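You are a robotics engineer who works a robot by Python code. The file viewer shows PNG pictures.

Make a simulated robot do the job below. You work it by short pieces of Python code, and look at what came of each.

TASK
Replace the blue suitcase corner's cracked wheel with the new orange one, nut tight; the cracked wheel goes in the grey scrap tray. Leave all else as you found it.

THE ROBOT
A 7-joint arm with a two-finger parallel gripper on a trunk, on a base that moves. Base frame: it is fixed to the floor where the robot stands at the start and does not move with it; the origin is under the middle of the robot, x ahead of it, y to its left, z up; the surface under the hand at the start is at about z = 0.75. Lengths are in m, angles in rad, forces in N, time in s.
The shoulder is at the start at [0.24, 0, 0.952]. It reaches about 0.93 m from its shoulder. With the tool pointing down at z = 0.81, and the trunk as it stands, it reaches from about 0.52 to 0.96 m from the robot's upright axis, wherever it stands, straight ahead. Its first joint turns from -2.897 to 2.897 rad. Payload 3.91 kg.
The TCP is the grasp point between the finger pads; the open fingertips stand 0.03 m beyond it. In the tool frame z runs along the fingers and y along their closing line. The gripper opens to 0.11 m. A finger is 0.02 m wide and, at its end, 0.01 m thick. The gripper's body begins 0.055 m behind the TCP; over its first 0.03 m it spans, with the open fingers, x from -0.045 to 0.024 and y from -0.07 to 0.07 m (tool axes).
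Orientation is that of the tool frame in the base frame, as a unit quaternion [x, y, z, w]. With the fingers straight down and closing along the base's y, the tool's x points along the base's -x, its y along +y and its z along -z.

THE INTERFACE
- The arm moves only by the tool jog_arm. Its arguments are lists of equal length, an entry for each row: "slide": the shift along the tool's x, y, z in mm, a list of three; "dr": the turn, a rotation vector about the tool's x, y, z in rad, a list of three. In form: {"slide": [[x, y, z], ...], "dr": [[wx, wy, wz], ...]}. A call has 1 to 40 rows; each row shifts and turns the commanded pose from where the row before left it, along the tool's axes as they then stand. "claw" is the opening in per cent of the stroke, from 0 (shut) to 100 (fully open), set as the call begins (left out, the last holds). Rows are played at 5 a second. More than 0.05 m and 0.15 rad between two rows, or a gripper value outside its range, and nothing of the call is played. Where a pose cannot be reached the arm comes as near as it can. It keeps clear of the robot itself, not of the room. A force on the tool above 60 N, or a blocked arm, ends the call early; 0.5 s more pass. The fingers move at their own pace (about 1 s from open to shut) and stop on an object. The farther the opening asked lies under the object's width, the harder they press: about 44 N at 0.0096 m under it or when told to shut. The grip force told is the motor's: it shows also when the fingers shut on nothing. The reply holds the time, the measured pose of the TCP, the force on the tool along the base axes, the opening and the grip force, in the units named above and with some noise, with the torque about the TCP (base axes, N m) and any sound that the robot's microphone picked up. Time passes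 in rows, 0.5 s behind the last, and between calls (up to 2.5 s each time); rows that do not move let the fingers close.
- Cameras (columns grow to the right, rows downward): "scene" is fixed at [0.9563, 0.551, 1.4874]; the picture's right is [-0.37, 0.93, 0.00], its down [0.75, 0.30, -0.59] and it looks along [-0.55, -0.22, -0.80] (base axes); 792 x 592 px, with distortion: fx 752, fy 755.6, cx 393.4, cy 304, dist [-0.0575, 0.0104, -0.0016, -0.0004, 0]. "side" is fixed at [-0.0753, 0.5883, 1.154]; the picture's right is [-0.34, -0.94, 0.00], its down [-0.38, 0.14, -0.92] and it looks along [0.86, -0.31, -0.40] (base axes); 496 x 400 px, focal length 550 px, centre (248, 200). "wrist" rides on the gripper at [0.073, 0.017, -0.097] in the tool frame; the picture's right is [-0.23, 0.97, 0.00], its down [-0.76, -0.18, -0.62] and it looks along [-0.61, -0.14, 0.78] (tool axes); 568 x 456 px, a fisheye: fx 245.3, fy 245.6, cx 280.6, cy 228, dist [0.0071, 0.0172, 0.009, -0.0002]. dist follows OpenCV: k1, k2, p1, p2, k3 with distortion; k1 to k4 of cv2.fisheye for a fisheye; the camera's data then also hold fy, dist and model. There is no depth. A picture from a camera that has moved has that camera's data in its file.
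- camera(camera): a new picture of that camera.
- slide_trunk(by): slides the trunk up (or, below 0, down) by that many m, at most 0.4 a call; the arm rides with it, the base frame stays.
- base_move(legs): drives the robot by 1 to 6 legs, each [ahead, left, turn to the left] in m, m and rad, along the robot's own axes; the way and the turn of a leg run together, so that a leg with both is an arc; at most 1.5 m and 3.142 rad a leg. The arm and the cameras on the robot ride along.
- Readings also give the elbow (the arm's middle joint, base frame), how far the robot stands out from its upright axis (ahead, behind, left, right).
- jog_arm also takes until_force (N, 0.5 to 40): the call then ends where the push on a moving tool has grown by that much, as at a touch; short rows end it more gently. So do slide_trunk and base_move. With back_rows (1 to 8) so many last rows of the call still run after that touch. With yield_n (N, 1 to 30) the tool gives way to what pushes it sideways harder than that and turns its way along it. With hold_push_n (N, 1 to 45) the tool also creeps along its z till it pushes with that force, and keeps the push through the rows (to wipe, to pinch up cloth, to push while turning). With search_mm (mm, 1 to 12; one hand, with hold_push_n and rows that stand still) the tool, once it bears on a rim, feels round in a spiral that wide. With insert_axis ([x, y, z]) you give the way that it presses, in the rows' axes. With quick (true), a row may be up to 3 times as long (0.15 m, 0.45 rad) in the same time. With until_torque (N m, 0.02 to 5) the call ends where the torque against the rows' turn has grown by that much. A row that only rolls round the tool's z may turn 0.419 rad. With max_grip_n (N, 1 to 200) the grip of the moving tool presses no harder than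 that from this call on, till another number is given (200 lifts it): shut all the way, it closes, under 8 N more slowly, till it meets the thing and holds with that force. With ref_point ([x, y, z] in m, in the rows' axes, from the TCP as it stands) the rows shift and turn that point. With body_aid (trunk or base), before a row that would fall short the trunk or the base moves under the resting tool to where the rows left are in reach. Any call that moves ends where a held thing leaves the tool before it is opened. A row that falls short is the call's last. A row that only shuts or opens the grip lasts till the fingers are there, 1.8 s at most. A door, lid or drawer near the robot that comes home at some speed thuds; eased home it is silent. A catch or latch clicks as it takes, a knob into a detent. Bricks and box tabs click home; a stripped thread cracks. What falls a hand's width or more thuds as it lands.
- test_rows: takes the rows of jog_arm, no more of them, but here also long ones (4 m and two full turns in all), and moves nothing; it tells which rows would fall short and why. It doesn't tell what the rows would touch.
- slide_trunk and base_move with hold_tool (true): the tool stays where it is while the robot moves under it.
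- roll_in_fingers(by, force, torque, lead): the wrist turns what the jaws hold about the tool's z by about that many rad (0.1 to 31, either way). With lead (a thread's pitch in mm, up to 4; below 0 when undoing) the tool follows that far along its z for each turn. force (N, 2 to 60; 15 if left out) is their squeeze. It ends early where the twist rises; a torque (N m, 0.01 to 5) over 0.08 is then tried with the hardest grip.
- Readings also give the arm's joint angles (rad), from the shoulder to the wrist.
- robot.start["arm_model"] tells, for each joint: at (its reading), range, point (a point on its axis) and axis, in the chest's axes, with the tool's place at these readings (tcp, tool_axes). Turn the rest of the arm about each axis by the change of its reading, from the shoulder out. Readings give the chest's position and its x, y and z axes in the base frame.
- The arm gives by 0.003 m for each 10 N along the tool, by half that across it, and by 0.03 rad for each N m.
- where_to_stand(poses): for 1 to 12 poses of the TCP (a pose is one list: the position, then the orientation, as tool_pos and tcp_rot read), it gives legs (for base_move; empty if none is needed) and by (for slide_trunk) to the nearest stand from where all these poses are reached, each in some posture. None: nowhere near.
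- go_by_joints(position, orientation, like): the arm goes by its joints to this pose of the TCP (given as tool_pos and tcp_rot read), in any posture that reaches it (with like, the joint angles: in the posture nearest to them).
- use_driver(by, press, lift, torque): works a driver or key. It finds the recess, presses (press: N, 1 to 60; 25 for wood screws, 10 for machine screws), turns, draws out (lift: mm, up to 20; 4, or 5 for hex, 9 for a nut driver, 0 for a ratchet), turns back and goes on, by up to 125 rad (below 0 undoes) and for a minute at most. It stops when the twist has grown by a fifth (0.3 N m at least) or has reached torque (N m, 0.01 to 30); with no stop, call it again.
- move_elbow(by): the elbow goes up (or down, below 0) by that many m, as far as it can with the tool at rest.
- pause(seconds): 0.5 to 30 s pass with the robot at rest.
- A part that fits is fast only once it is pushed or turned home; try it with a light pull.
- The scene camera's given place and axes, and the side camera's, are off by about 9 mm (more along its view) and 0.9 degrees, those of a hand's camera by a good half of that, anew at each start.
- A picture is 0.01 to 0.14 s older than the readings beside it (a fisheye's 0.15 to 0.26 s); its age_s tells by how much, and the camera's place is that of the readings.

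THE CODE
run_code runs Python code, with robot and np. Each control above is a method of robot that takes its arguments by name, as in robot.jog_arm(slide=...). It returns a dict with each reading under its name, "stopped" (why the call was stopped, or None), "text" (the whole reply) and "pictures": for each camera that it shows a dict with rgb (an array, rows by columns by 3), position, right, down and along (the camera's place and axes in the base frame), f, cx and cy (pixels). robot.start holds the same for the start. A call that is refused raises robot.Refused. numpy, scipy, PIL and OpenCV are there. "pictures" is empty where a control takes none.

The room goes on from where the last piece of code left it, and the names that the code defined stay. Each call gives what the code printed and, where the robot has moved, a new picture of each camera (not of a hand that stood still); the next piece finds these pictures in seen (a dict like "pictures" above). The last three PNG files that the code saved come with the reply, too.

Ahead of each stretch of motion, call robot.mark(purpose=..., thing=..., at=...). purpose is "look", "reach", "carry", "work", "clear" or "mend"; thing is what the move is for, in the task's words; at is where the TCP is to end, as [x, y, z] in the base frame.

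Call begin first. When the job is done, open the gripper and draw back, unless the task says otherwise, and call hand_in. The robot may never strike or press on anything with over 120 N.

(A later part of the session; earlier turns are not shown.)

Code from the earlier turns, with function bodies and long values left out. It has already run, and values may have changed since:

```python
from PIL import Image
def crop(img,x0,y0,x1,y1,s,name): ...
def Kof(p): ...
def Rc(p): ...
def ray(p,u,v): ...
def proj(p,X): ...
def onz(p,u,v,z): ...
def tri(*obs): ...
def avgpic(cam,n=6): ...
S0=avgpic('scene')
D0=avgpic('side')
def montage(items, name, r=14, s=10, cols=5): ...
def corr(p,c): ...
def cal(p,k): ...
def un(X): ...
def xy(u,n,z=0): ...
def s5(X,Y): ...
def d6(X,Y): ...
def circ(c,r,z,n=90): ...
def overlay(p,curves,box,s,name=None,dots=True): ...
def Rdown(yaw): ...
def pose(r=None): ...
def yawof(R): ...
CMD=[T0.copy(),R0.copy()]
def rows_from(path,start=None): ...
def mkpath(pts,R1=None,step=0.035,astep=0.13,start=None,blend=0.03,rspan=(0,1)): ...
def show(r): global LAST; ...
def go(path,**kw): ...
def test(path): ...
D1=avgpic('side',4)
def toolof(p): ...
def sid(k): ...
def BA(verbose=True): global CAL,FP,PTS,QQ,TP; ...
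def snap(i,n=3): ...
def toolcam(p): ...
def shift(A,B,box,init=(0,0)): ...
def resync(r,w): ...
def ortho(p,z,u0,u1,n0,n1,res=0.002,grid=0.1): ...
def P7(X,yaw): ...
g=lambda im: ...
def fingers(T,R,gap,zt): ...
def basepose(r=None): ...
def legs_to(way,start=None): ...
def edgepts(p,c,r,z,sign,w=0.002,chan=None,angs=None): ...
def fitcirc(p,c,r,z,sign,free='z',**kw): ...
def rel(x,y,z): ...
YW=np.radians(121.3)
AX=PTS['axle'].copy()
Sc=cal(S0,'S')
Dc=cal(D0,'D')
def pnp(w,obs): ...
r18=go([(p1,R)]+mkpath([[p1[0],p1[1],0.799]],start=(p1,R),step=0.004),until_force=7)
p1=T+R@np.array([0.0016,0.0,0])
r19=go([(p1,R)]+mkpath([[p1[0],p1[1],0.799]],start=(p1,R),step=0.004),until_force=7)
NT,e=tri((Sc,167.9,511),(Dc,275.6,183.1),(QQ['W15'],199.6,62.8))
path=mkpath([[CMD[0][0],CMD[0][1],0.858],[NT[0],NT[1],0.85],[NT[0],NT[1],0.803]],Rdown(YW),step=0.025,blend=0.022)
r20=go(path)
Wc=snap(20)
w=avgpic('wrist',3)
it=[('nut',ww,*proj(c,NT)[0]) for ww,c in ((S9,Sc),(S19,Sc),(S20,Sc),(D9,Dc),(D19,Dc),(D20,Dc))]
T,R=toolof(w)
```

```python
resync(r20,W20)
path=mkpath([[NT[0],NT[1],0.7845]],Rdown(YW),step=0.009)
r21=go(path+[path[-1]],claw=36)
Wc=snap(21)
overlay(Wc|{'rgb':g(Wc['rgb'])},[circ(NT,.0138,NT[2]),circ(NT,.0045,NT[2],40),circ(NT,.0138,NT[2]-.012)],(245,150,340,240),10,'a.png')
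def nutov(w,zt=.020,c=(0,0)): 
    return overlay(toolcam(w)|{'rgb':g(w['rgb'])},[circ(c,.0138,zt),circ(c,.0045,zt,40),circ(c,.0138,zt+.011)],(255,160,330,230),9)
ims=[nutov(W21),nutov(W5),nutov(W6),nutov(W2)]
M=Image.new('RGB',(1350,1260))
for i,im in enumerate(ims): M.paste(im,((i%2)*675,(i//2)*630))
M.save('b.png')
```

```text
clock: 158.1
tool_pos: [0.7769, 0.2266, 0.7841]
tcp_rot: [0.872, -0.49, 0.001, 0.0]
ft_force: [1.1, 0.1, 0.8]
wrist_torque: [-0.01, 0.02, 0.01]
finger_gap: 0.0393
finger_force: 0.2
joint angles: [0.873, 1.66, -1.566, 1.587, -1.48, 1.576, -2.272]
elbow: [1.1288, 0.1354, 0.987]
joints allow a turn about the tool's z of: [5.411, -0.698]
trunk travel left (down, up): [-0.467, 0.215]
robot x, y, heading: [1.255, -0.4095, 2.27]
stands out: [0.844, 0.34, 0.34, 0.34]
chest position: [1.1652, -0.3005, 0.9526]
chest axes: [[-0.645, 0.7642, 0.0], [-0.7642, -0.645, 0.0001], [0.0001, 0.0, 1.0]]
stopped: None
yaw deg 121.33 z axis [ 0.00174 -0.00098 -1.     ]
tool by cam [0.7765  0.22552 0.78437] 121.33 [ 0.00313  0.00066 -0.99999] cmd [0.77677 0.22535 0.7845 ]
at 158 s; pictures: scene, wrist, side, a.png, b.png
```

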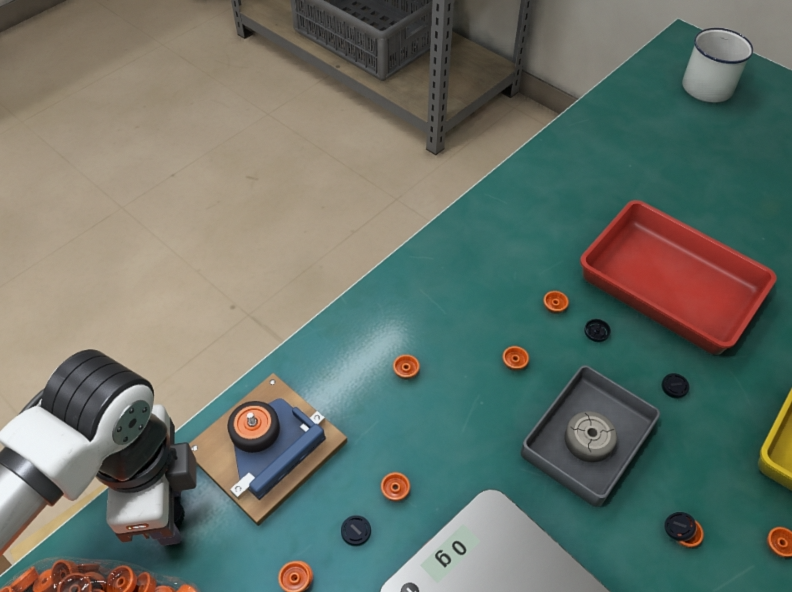

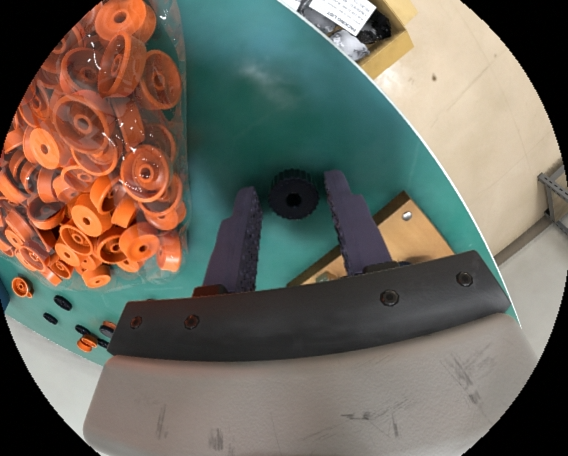

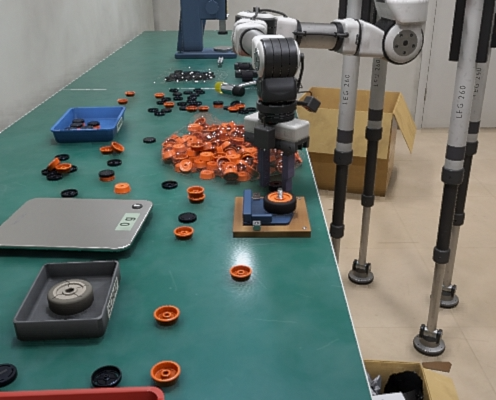

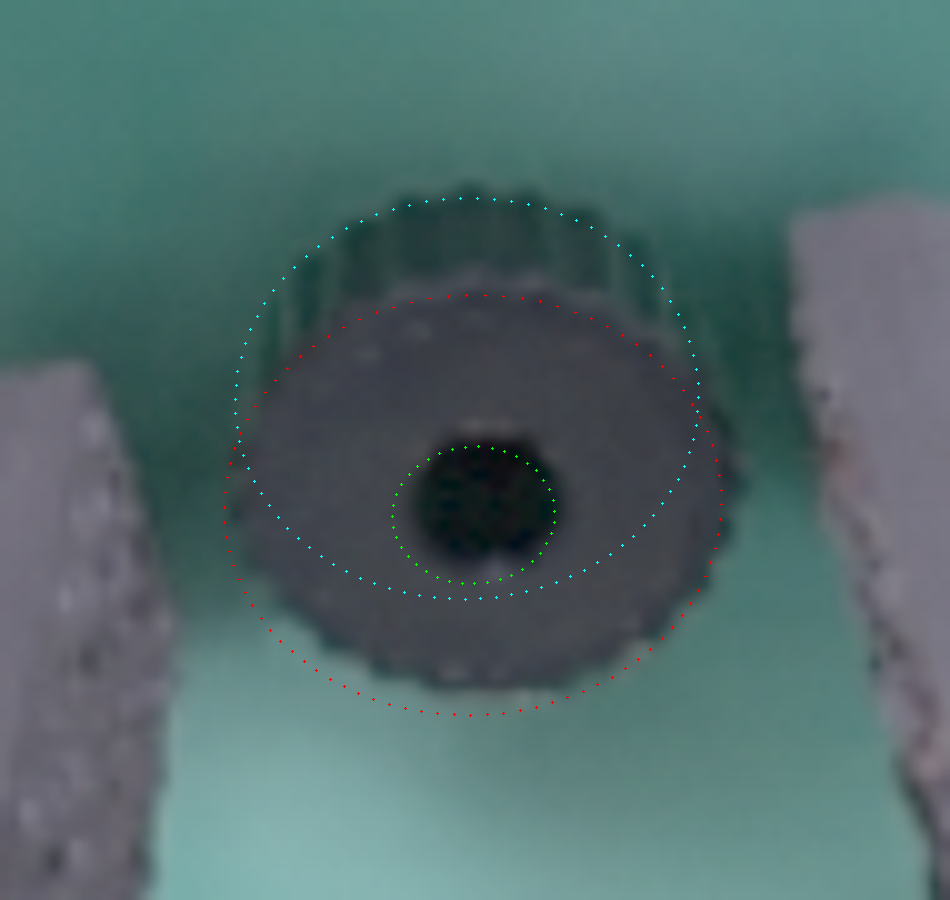

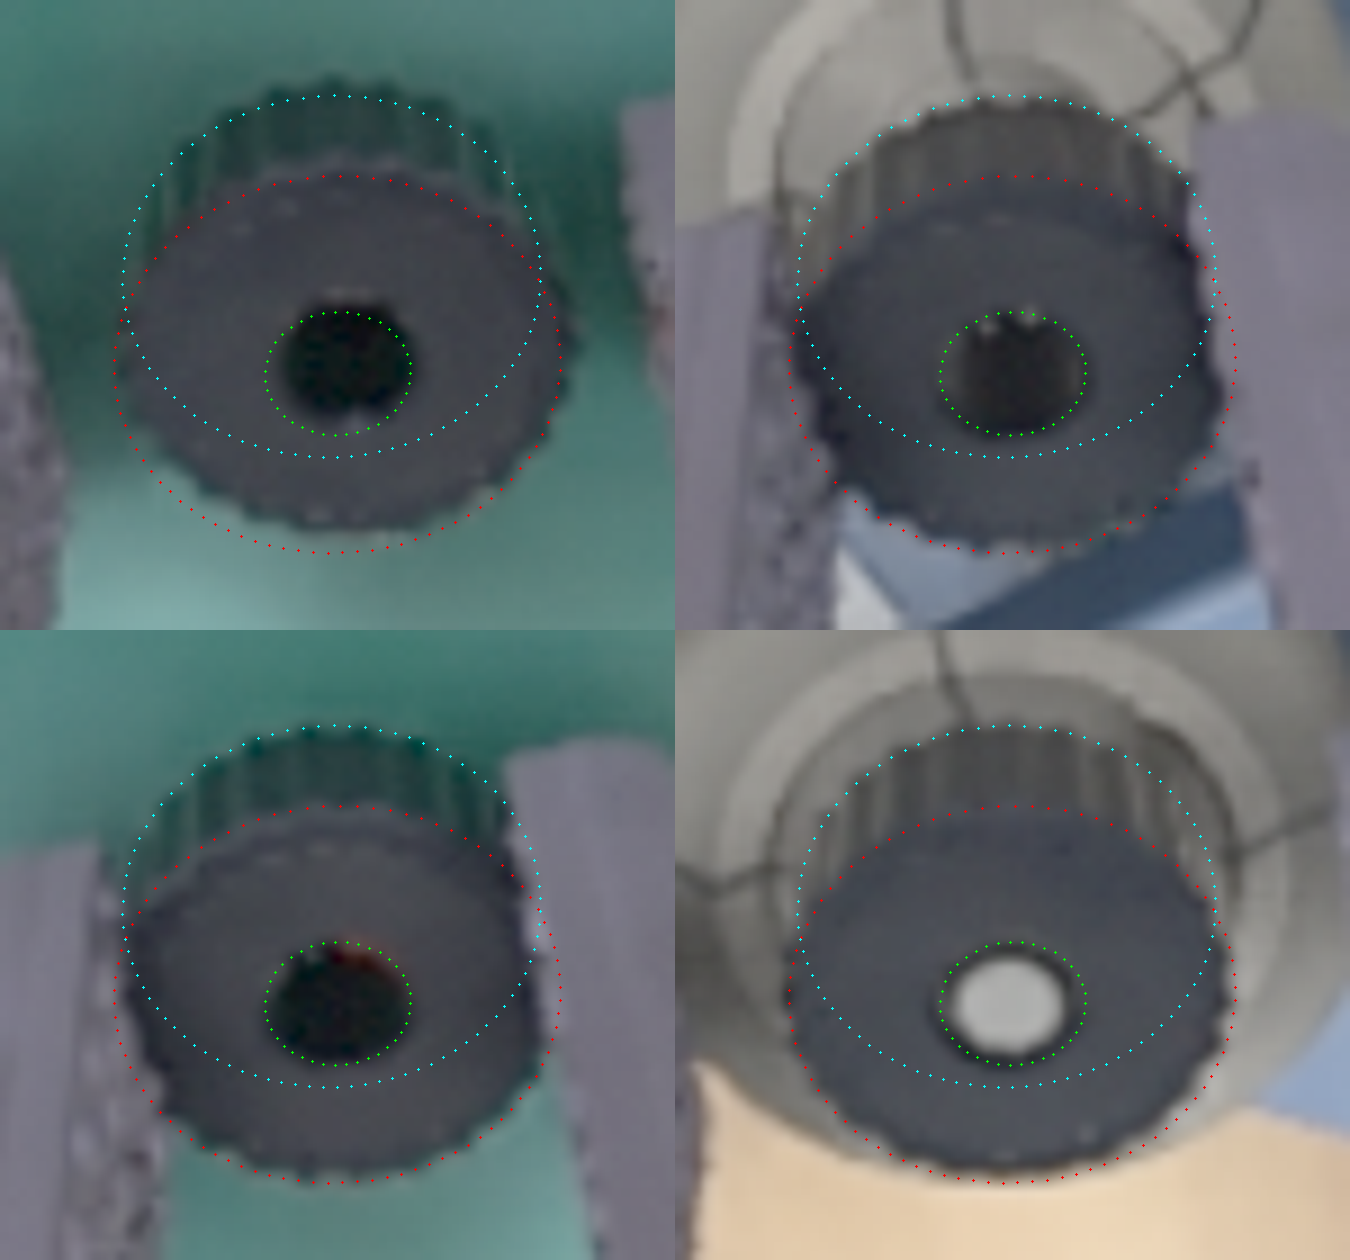

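```python
d=onz(toolcam(W21),255+347/9-.5,160+358/9-.5,0.020); print(d)
p1=CMD[0]+CMD[1]@np.array([d[0],d[1],0])
go([(p1,CMD[1])])
r22=go([tuple(CMD)]*2,claw=0,max_grip_n=25)
Wc=snap(22)
ims=[nutov(W22),nutov(W6)]
M=Image.new('RGB',(1350,630))
for i,im in enumerate(ims): M.paste(im,((i%2)*675,(i//2)*630))
M.save('b.png')
it=[(k,W22,*proj(Wc,PTS[k])[0]) for k in ['scr2','bc3','bc4']]
montage(it,'a.png',r=10,s=15,cols=3)
```

```text
[0.00109 0.00078 0.02   ]
clock: 158.6
tool_pos: [0.7775, 0.2255, 0.7836]
tcp_rot: [0.872, -0.49, 0.001, 0.0]
ft_force: [-0.2, 0.5, -0.3]
wrist_torque: [-0.02, 0.0, -0.04]
finger_gap: 0.0393
finger_force: 0.2
joint angles: [0.874, 1.66, -1.566, 1.59, -1.48, 1.576, -2.271]
elbow: [1.1277, 0.1357, 0.985]
joints allow a turn about the tool's z of: [5.411, -0.698]
trunk travel left (down, up): [-0.467, 0.215]
robot x, y, heading: [1.2549, -0.4095, 2.27]
stands out: [0.843, 0.34, 0.34, 0.34]
chest position: [1.1651, -0.3005, 0.9526]
chest axes: [[-0.645, 0.7642, 0.0], [-0.7642, -0.645, 0.0], [0.0, 0.0, 1.0]]
stopped: None
yaw deg 121.33 z axis [ 0.00174 -0.00098 -1.     ]
clock: 160.0
tool_pos: [0.777, 0.2253, 0.7836]
tcp_rot: [0.872, -0.49, 0.001, 0.0]
ft_force: [0.1, -0.2, 0.6]
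mean force: [-0.09, 0.15, 0.14]
wrist_torque: [0.0, 0.02, 0.02]
finger_gap: 0.0252
finger_force: 25.7
joint angles: [0.873, 1.662, -1.566, 1.59, -1.48, 1.576, -2.269]
elbow: [1.1259, 0.1321, 0.9862]
joints allow a turn about the tool's z of: [5.411, -0.698]
trunk travel left (down, up): [-0.467, 0.215]
robot x, y, heading: [1.2549, -0.4095, 2.27]
stands out: [0.843, 0.34, 0.34, 0.34]
chest position: [1.1651, -0.3005, 0.9526]
chest axes: [[-0.645, 0.7642, 0.0], [-0.7642, -0.645, 0.0], [0.0, 0.0, 1.0]]
stopped: None
yaw deg 121.33 z axis [ 0.00174 -0.00098 -1.     ]
tool by cam [0.77688 0.22491 0.78475] 121.4 [ 0.00172 -0.0002  -1.     ] cmd [0.77667 0.22402 0.7845 ]
at 160 s; pictures: scene, wrist, side, b.png, a.png
```

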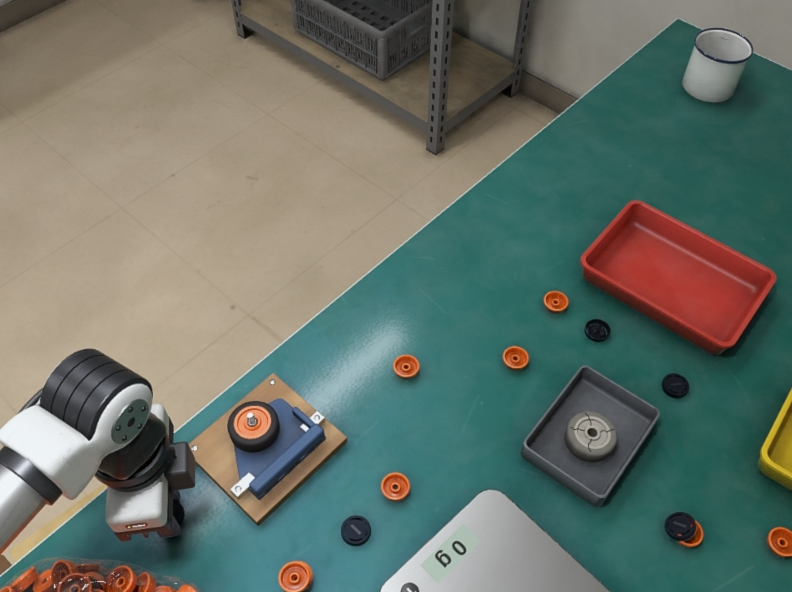

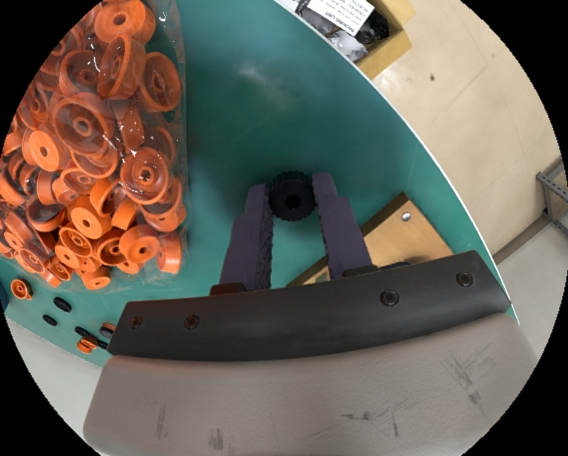

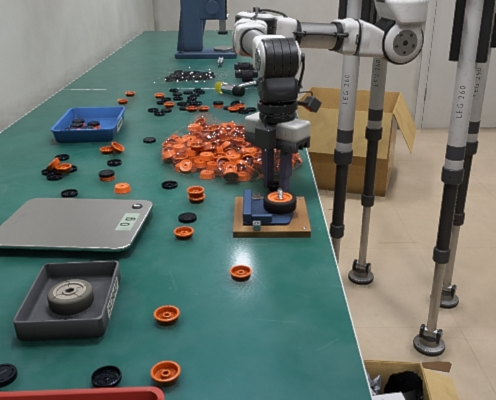

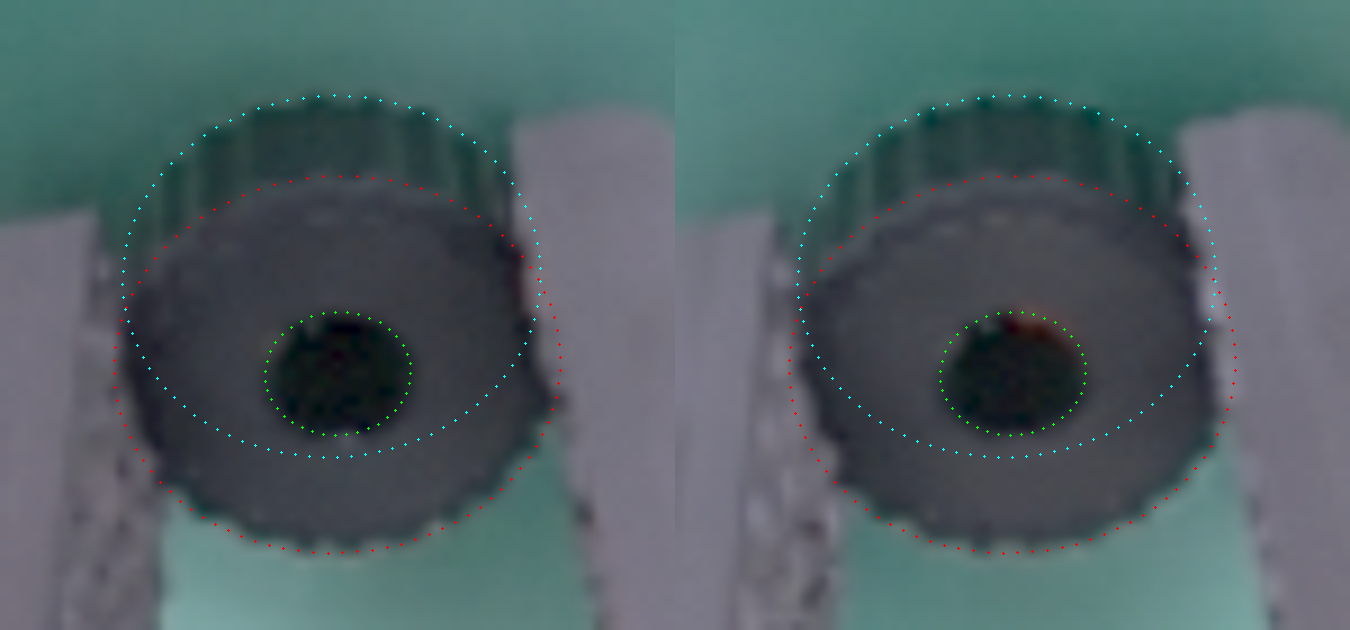

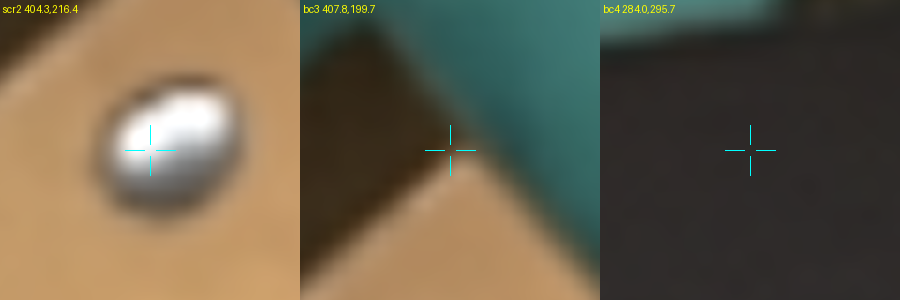

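```python
CMD[0]=np.array([0.7769,0.2248,0.7842])
robot.mark(purpose='carry',thing='nut',at=[AX[0],AX[1],0.831])
path=mkpath([[CMD[0][0],CMD[0][1],0.86],[AX[0],AX[1],0.866],[AX[0],AX[1],0.843]],Rdown(YW),step=0.025,blend=0.03)
r23=go(path+[path[-1]]*2)
Wc=snap(23)
print('ring',fitcirc(toolcam(W23),[0,0],.0193,.052,-1,angs=np.radians(np.linspace(-80,80,40))),fitcirc(toolcam(W23),[0,0],.0193,.0523,-1,free='r',angs=np.radians(np.linspace(-80,80,40))))
it=[(k,W23,*proj(Wc,PTS[k])[0]) for k in ['scr1','scr2','bc1','bc2','bc3','bc4']]
montage(it,'a.png',r=10,s=15,cols=3)
nutov(W23).save('b.png')
overlay(Dc|{'rgb':g(D23['rgb'])},[circ(AX,.0138,.823),circ(AX,.0138,.811)],(245,150,315,220),12,'c.png')
```

```text
clock: 162.7
tool_pos: [0.6638, 0.2651, 0.8419]
tcp_rot: [0.872, -0.49, 0.0, -0.001]
ft_force: [0.1, -0.1, -0.3]
mean force: [0.07, -0.55, -0.38]
wrist_torque: [-0.04, -0.01, 0.01]
finger_gap: 0.0252
finger_force: 26.0
joint angles: [0.489, 1.726, -1.555, 1.023, -1.447, 1.667, -2.447]
elbow: [0.989, 0.1144, 1.0073]
joints allow a turn about the tool's z of: [5.411, -0.524]
trunk travel left (down, up): [-0.467, 0.215]
robot x, y, heading: [1.255, -0.4095, 2.27]
stands out: [0.945, 0.34, 0.34, 0.34]
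chest position: [1.1652, -0.3005, 0.9526]
chest axes: [[-0.645, 0.7642, 0.0001], [-0.7642, -0.645, -0.0001], [0.0, -0.0001, 1.0]]
stopped: None
yaw deg 121.33 z axis [ 0.00098  0.00174 -1.     ]
tool by cam [0.66429 0.2656  0.84271] 121.37 [ 0.00033  0.00159 -1.     ] cmd [0.6645  0.26536 0.843  ]
ring (array([ 0.00069, -0.00009,  0.04959]), np.float64(6.246667540081574e-05)) (array([-0.00064, -0.00028,  0.01964]), np.float64(6.619430216129284e-05))
at 163 s; pictures: scene, wrist, side, a.png, b.png, c.png
```

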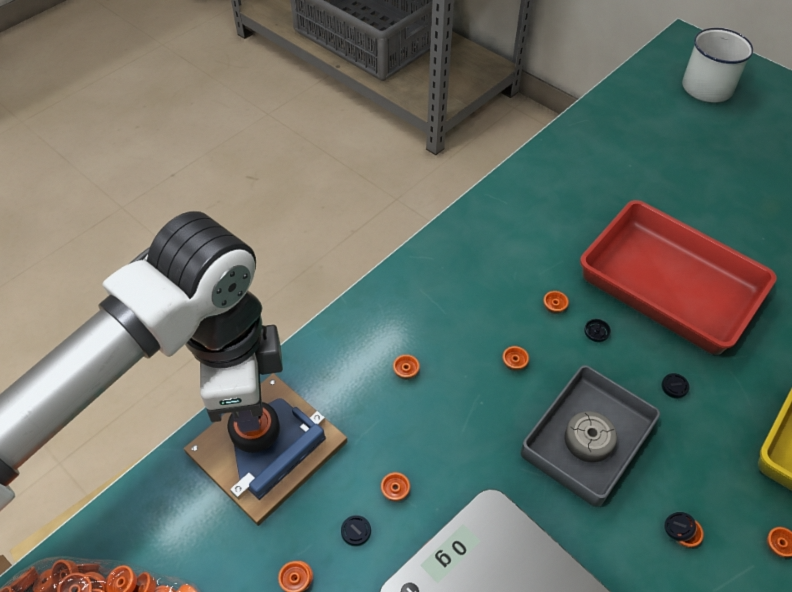

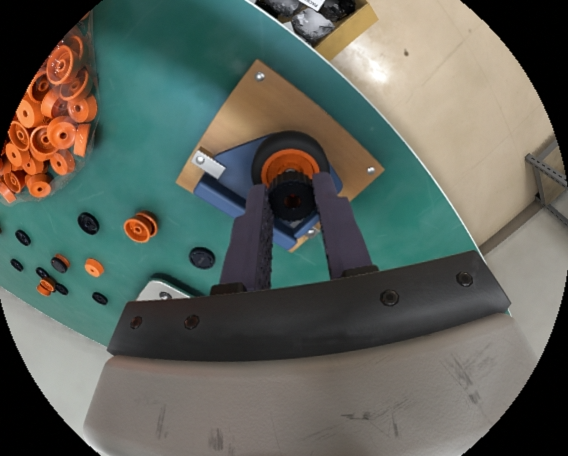

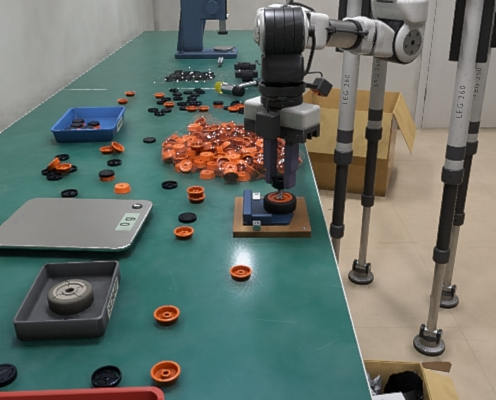

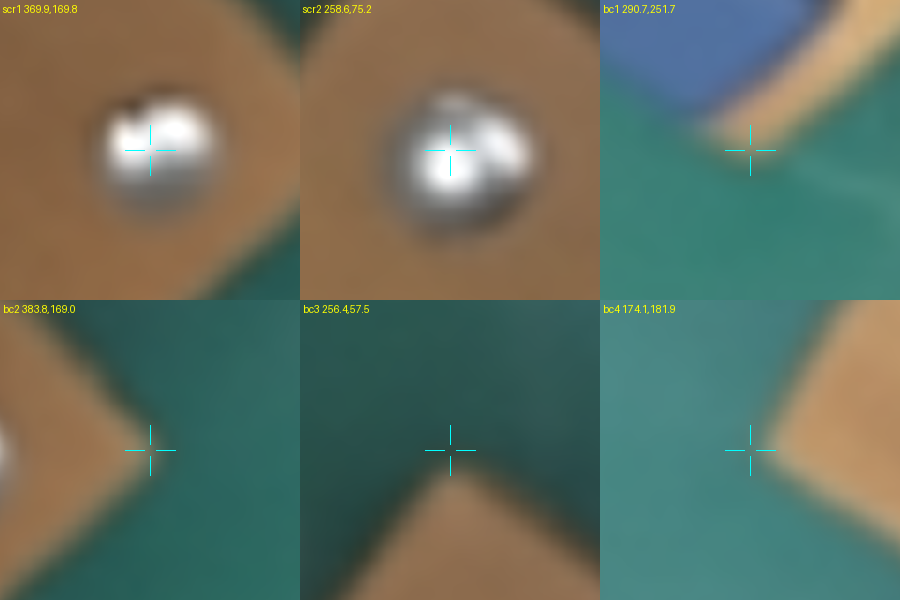

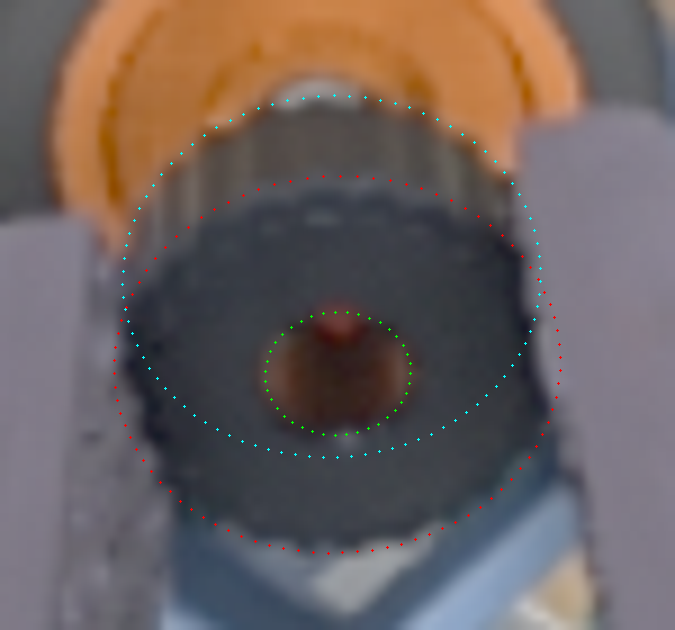

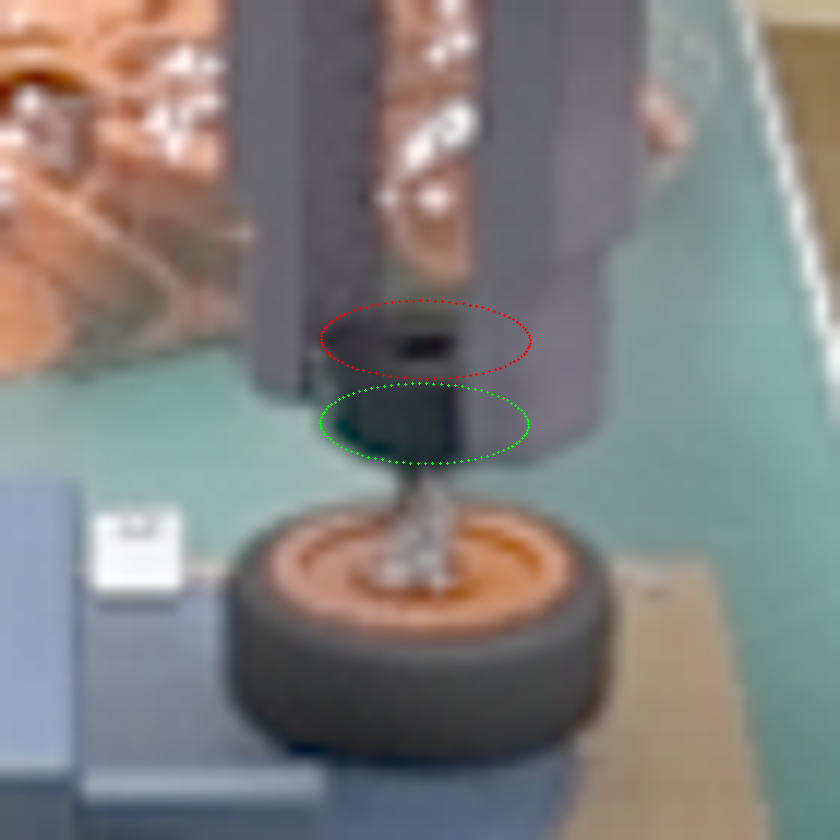

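```python
T,R,p=pnp(W23,{'scr1':(370.4,170.4),'scr2':(258.9,76.0),'bc1':(291.0,252.7),'bc2':(384.7,169.4),'bc3':(256.4,58.1),'bc4':(174.8,182.1)})
d=R.T@(AX-T); print('axle tip in tool',d,T)
if np.hypot(d[0],d[1])<0.0015:
    CMD[:]=[T,R]
    p1=T+R@np.array([d[0]*0.5,d[1]*0.5,0.002])
    r24=go([(p1,R)]+mkpath([[p1[0],p1[1],0.824]],start=(p1,R),step=0.0025),until_force=5)
    r24=robot.pause(seconds=0.5); show(r24)
    Wc=snap(24)
    nutov(W24).save('b.png')
    overlay(Dc|{'rgb':g(D24['rgb'])},[circ(AX,.0138,.812),circ(AX,.0138,.800)],(245,150,315,220),12,'c.png')
```

```text
axle tip in tool [-0.00002  0.00013  0.03725] [0.66454 0.26537 0.84231]
clock: 165.0
tool_pos: [0.6648, 0.2642, 0.8312]
tcp_rot: [0.872, -0.49, 0.0, -0.001]
ft_force: [0.4, 0.5, 0.7]
wrist_torque: [0.05, 0.02, -0.05]
finger_gap: 0.0252
finger_force: 25.7
joint angles: [0.494, 1.712, -1.562, 1.033, -1.454, 1.651, -2.442]
elbow: [0.9914, 0.1162, 1.0033]
joints allow a turn about the tool's z of: [5.411, -0.524]
trunk travel left (down, up): [-0.467, 0.215]
robot x, y, heading: [1.2549, -0.4095, 2.27]
stands out: [0.945, 0.34, 0.34, 0.34]
chest position: [1.1652, -0.3005, 0.9525]
chest axes: [[-0.645, 0.7642, 0.0], [-0.7642, -0.645, 0.0], [0.0, 0.0, 1.0]]
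stopped in row 9: the force on the tool changed by as much as was asked; the commanded pose now lies on the row's line, as far along as the tool got
stopped: stopped in row 9: the force on the tool changed by as much as was asked; the commanded pose now lies on the row's line, as far along as the tool got
yaw deg 121.33 z axis [ 0.00098  0.00174 -1.     ]
clock: 165.5
tool_pos: [0.6648, 0.2642, 0.8312]
tcp_rot: [0.872, -0.49, 0.0, -0.001]
ft_force: [0.5, 1.3, -0.2]
mean force: [0.04, 0.23, 0.37]
wrist_torque: [0.0, -0.02, 0.0]
finger_gap: 0.0252
finger_force: 26.2
joint angles: [0.494, 1.712, -1.562, 1.035, -1.454, 1.651, -2.44]
elbow: [0.9914, 0.1162, 1.0033]
trunk travel left (down, up): [-0.467, 0.215]
robot x, y, heading: [1.2549, -0.4095, 2.27]
stands out: [0.945, 0.34, 0.34, 0.34]
chest position: [1.1652, -0.3005, 0.9526]
chest axes: [[-0.645, 0.7642, 0.0], [-0.7642, -0.645, 0.0], [0.0, 0.0, 1.0]]
stopped: None
yaw deg 121.33 z axis [ 0.00098  0.00174 -1.     ]
tool by cam [0.66438 0.26556 0.83173] 121.28 [ 0.00125  0.00078 -1.     ] cmd [0.6648 0.2642 0.8312]
at 166 s; pictures: scene, wrist, side, b.png, c.png
```

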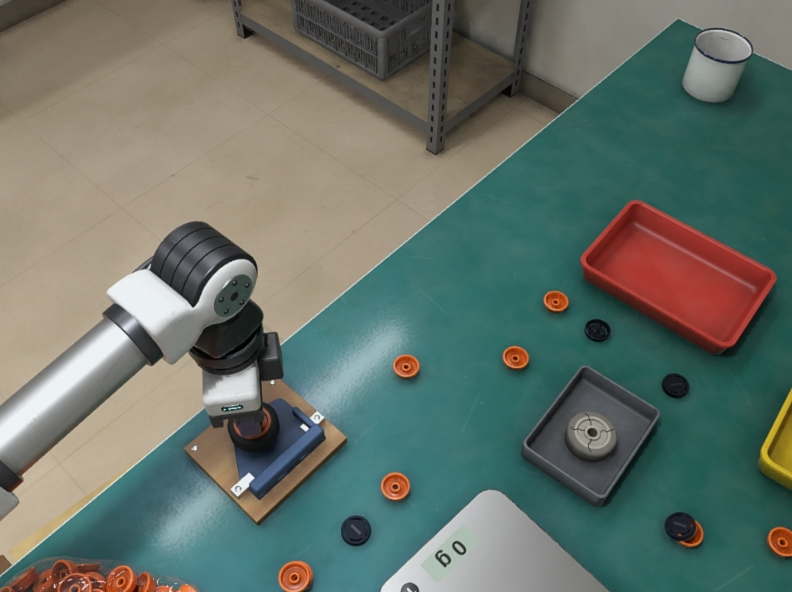

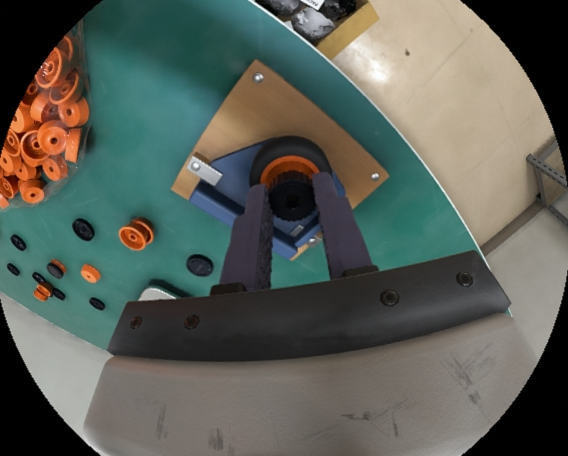

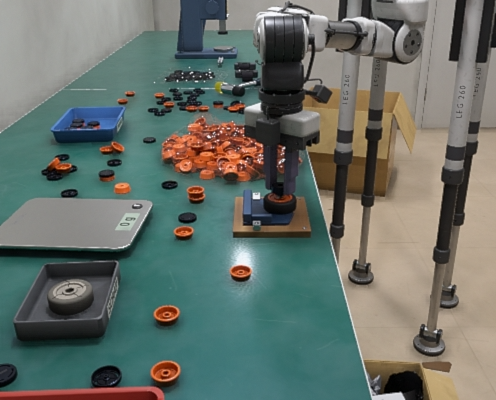

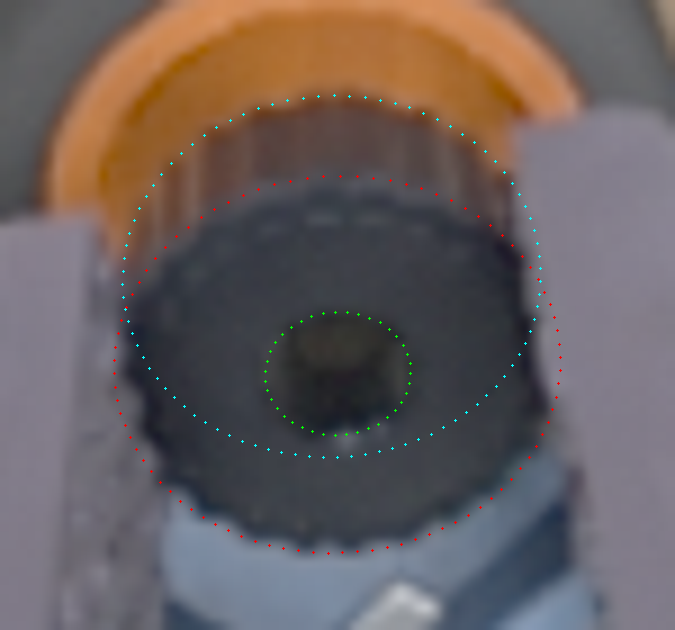

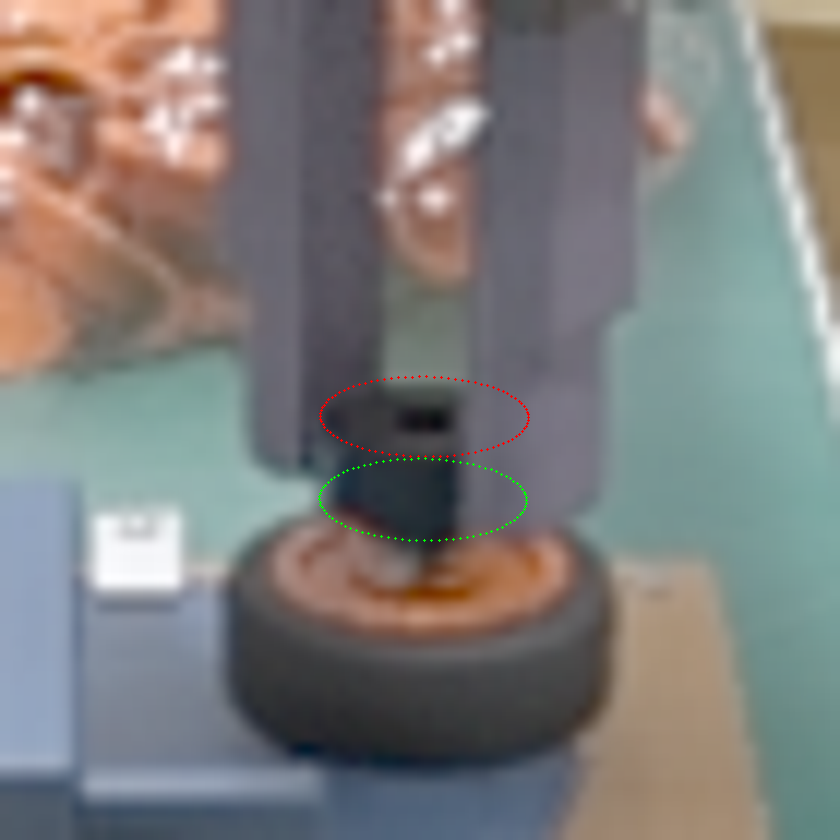

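```python
robot.mark(purpose='work',thing='nut',at=[AX[0],AX[1],0.8245])
r25=robot.roll_in_fingers(by=9.4,force=20,lead=1.25); show(r25)
Wc=snap(25)
nutov(W25).save('b.png')
M=np.hstack([g(d['rgb'][170:215,258:302]) for d in (D2,D4,D25)]); crop(M,0,0,M.shape[1],M.shape[0],11,'c.png')
print('nut',shift(D4,D25,(275,179,283,190),(0,.5)))
```

```text
clock: 185.4
tool_pos: [0.6643, 0.2645, 0.8283]
tcp_rot: [0.482, 0.876, 0.002, 0.003]
ft_force: [-0.1, -0.3, -0.5]
mean force: [0.02, -0.16, 0.03]
wrist_torque: [0.01, 0.01, 0.01]
finger_gap: 0.0393
finger_force: 0.0
joint angles: [0.487, 1.777, -1.684, 1.03, -1.34, 1.59, 0.67]
elbow: [0.9934, 0.1139, 1.0224]
trunk travel left (down, up): [-0.467, 0.215]
robot x, y, heading: [1.255, -0.4095, 2.27]
stands out: [0.993, 0.34, 0.34, 0.34]
chest position: [1.1652, -0.3005, 0.9526]
chest axes: [[-0.645, 0.7642, 0.0], [-0.7642, -0.645, 0.0], [0.0, 0.0, 1.0]]
fingers rolled: 9.407
strokes: 4
stopped: None
yaw deg -57.64 z axis [ 0.00719  0.00061 -0.99997]
tool by cam [0.66531 0.26514 0.82902] -57.61 [ 0.01031  0.00057 -0.99995] cmd [0.6648 0.2642 0.8312]
nut (array([0.14387, 1.0267 ]), np.float64(5.375527442679691))
at 185 s; pictures: scene, wrist, side, b.png, c.png
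```

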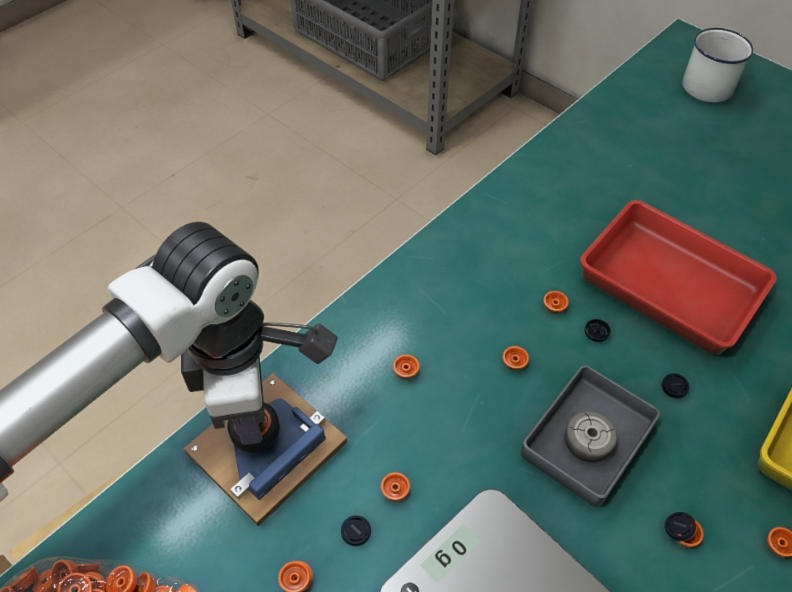

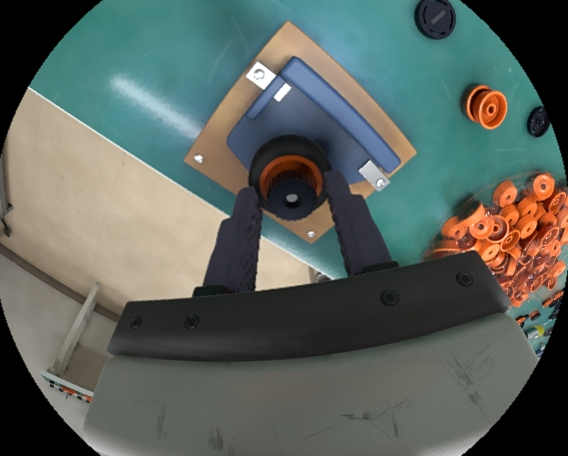

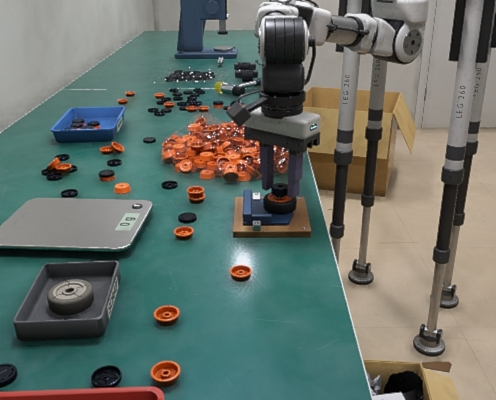

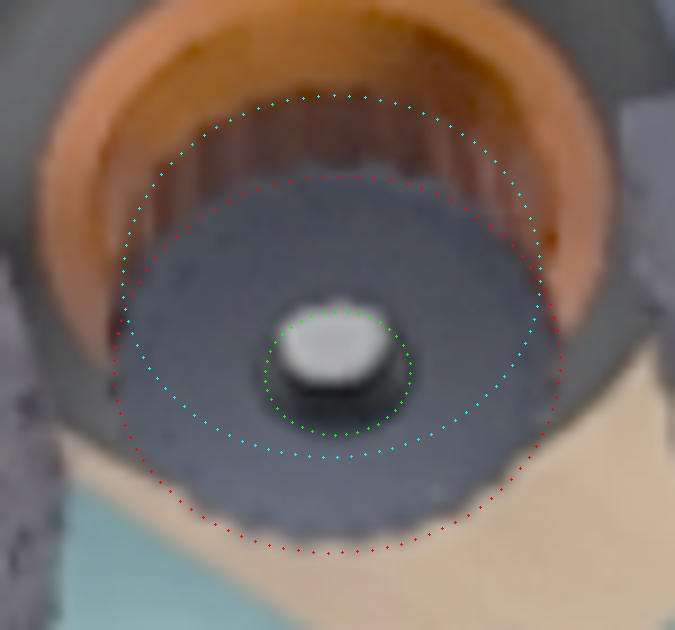

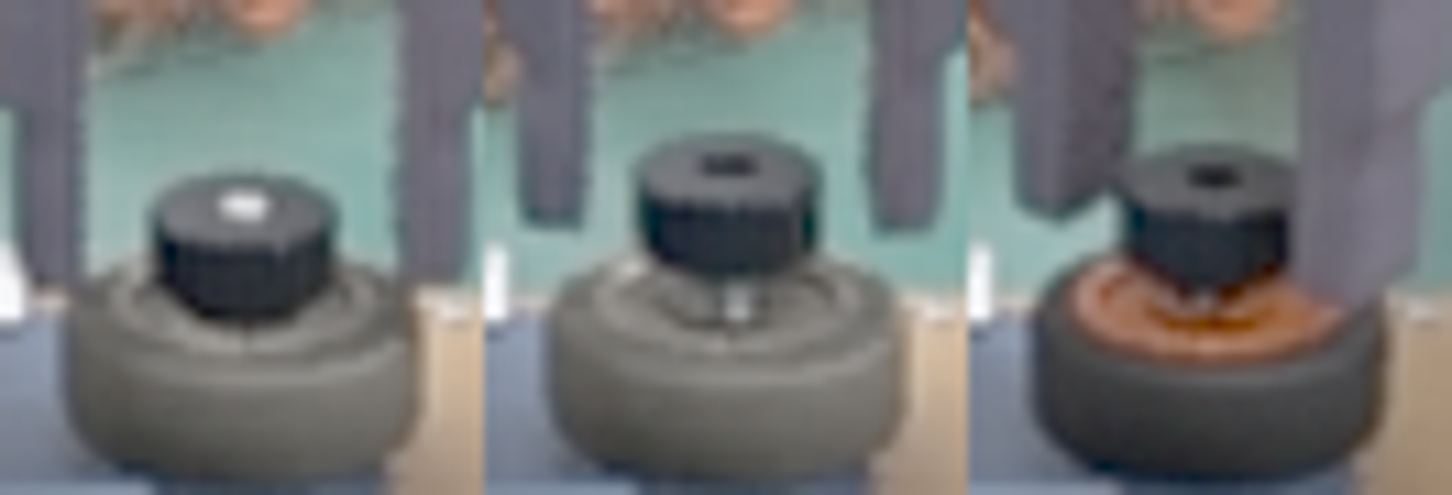

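```python
robot.mark(purpose='work',thing='nut',at=[AX[0],AX[1],0.8245])
r26=robot.roll_in_fingers(by=31,force=20,torque=0.8,lead=1.25); show(r26)
Wc=snap(26)
ims=[nutov(W26),nutov(W2)]
M=Image.new('RGB',(1350,630))
for i,im in enumerate(ims): M.paste(im,((i%2)*675,(i//2)*630))
M.save('b.png')
M=np.hstack([g(d['rgb'][170:215,258:302]) for d in (D2,D25,D26)]); crop(M,0,0,M.shape[1],M.shape[0],11,'c.png')
```

```text
clock: 250.7
tool_pos: [0.6637, 0.2646, 0.8255]
tcp_rot: [0.538, 0.843, 0.0, 0.001]
ft_force: [0.5, 0.1, 0.8]
mean force: [0.15, -0.19, 0.31]
wrist_torque: [-0.01, -0.01, -0.03]
finger_gap: 0.0393
finger_force: 0.0
joint angles: [0.489, 1.775, -1.693, 1.035, -1.332, 1.576, 0.799]
elbow: [0.9952, 0.1161, 1.0208]
trunk travel left (down, up): [-0.467, 0.215]
robot x, y, heading: [1.2549, -0.4095, 2.27]
stands out: [0.989, 0.34, 0.34, 0.34]
chest position: [1.1651, -0.3005, 0.9526]
chest axes: [[-0.645, 0.7642, 0.0], [-0.7642, -0.645, 0.0], [0.0, 0.0, 1.0]]
fingers rolled: 23.073
strokes: 11
stopped: the twist at the wrist rose to the torque asked for
stopped: the twist at the wrist rose to the torque asked for
yaw deg -65.09 z axis [ 0.00169 -0.00108 -1.     ]
tool by cam [0.66666 0.26604 0.8261 ] -65.06 [ 0.00544 -0.00151 -0.99998] cmd [0.6648 0.2642 0.8312]
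at 251 s; pictures: scene, wrist, side, b.png, c.png
```

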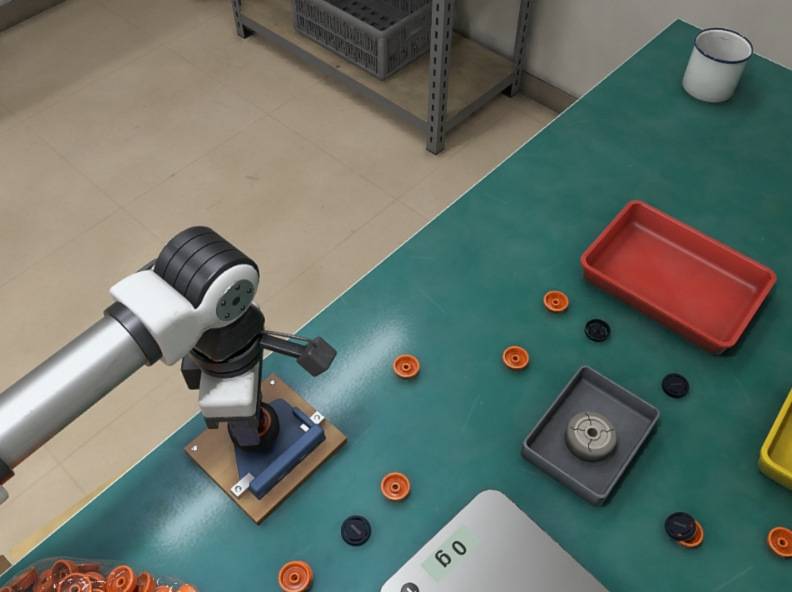

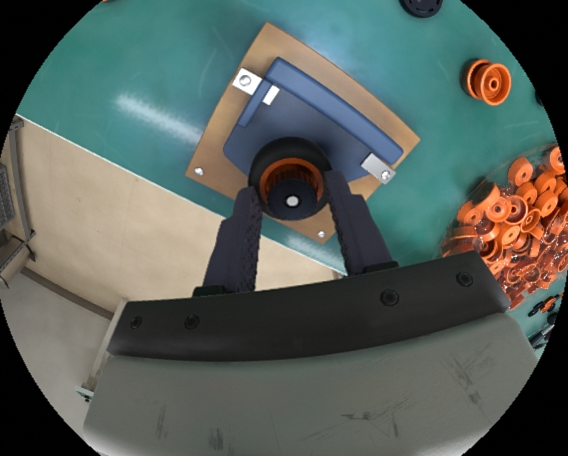

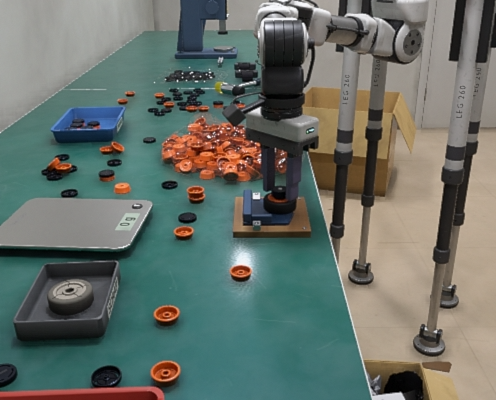

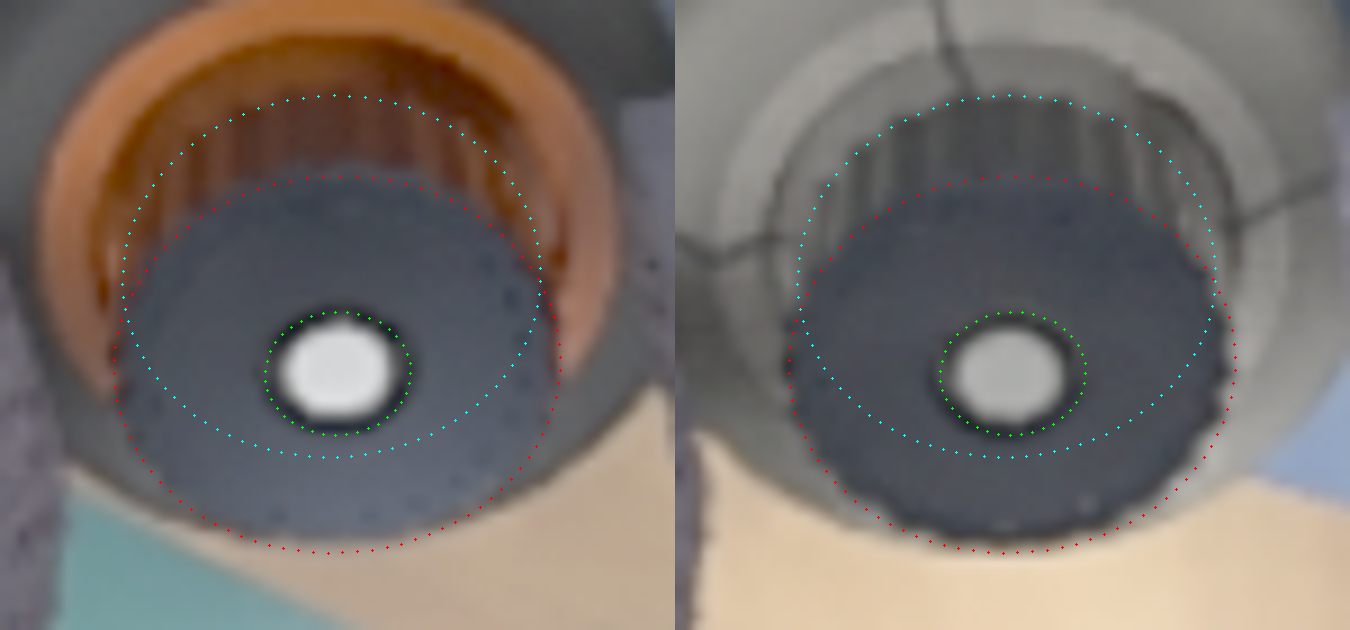

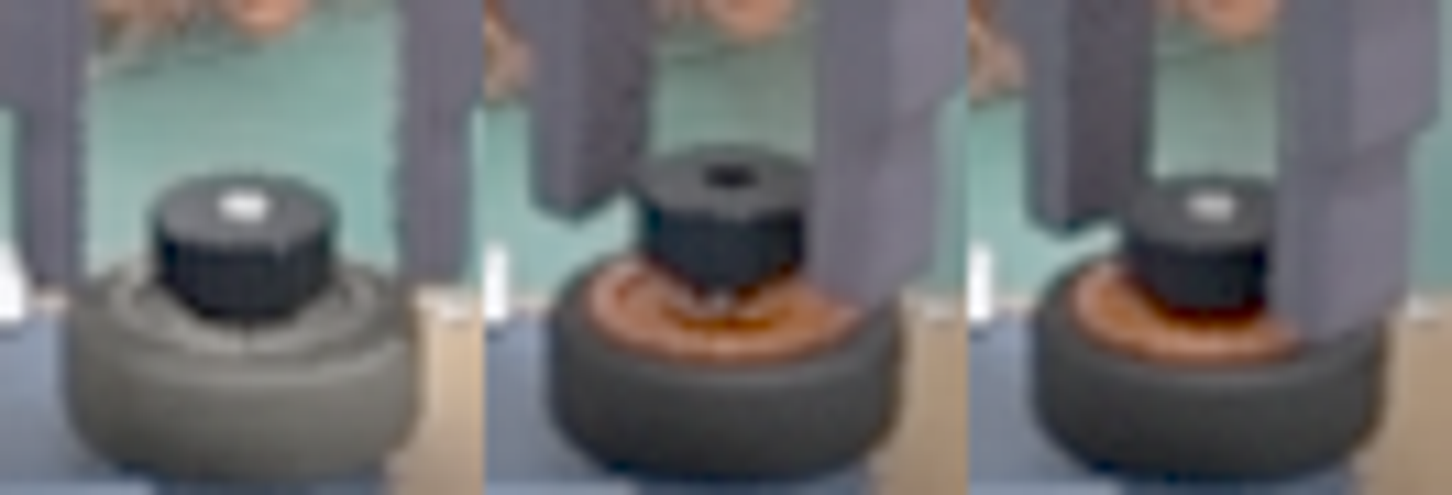

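```python
resync(r26,W26)
end=np.array([AX[0]+0.06,AX[1]-0.07,0.95])
robot.mark(purpose='clear',thing='nut',at=end.tolist())
path=mkpath([[CMD[0][0],CMD[0][1],0.90],end],step=0.035)
r27=go(path+[path[-1]],claw=100)
Wc=snap(27)
M=np.hstack([s['rgb'][365:530,175:355] for s in (S0,S27)]); crop(M,0,0,M.shape[1],M.shape[0],4,'a.png')
print('nut vs start',shift(D1,D27,(272,183,288,192)),shift(S0,S27,(240,405,260,424)))
def diff(a,b):
    a=a['rgb'].astype(float);b=b['rgb'].astype(float); b=b*np.median(a,(0,1))/np.median(b,(0,1)); return np.clip(np.abs(a-b)*3,0,255).astype(np.uint8)
Image.fromarray(diff(S0,S27)).save('b.png'); crop(diff(D0,D27),0,0,496,400,2,'c.png')
```

```text
clock: 252.7
tool_pos: [0.7229, 0.1948, 0.9491]
tcp_rot: [0.538, 0.843, 0.001, 0.0]
ft_force: [0.2, 0.5, 0.5]
wrist_torque: [0.01, 0.04, -0.03]
finger_gap: 0.11
finger_force: 0.1
joint angles: [0.712, 1.983, -1.52, 1.386, -1.173, 1.693, 0.976]
elbow: [1.0672, 0.1074, 1.097]
joints allow a turn about the tool's z of: [2.094, -4.014]
trunk travel left (down, up): [-0.467, 0.215]
robot x, y, heading: [1.2549, -0.4094, 2.27]
stands out: [0.897, 0.34, 0.34, 0.34]
chest position: [1.1651, -0.3004, 0.9525]
chest axes: [[-0.645, 0.7642, -0.0001], [-0.7642, -0.645, 0.0], [-0.0001, 0.0001, 1.0]]
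stopped: None
yaw deg -65.09 z axis [ 0.00108  0.00169 -1.     ]
tool by cam [0.72329 0.1947  0.94953] -65.08 [ 0.00398 -0.00088 -0.99999] cmd [0.7245  0.19536 0.95   ]
nut vs start (array([-0.03203,  0.17342]), np.float64(20.048152740972576)) (array([0.01849, 0.0255 ]), np.float64(24.17233979602905))
at 253 s; pictures: scene, wrist, side, a.png, b.png, c.png
```

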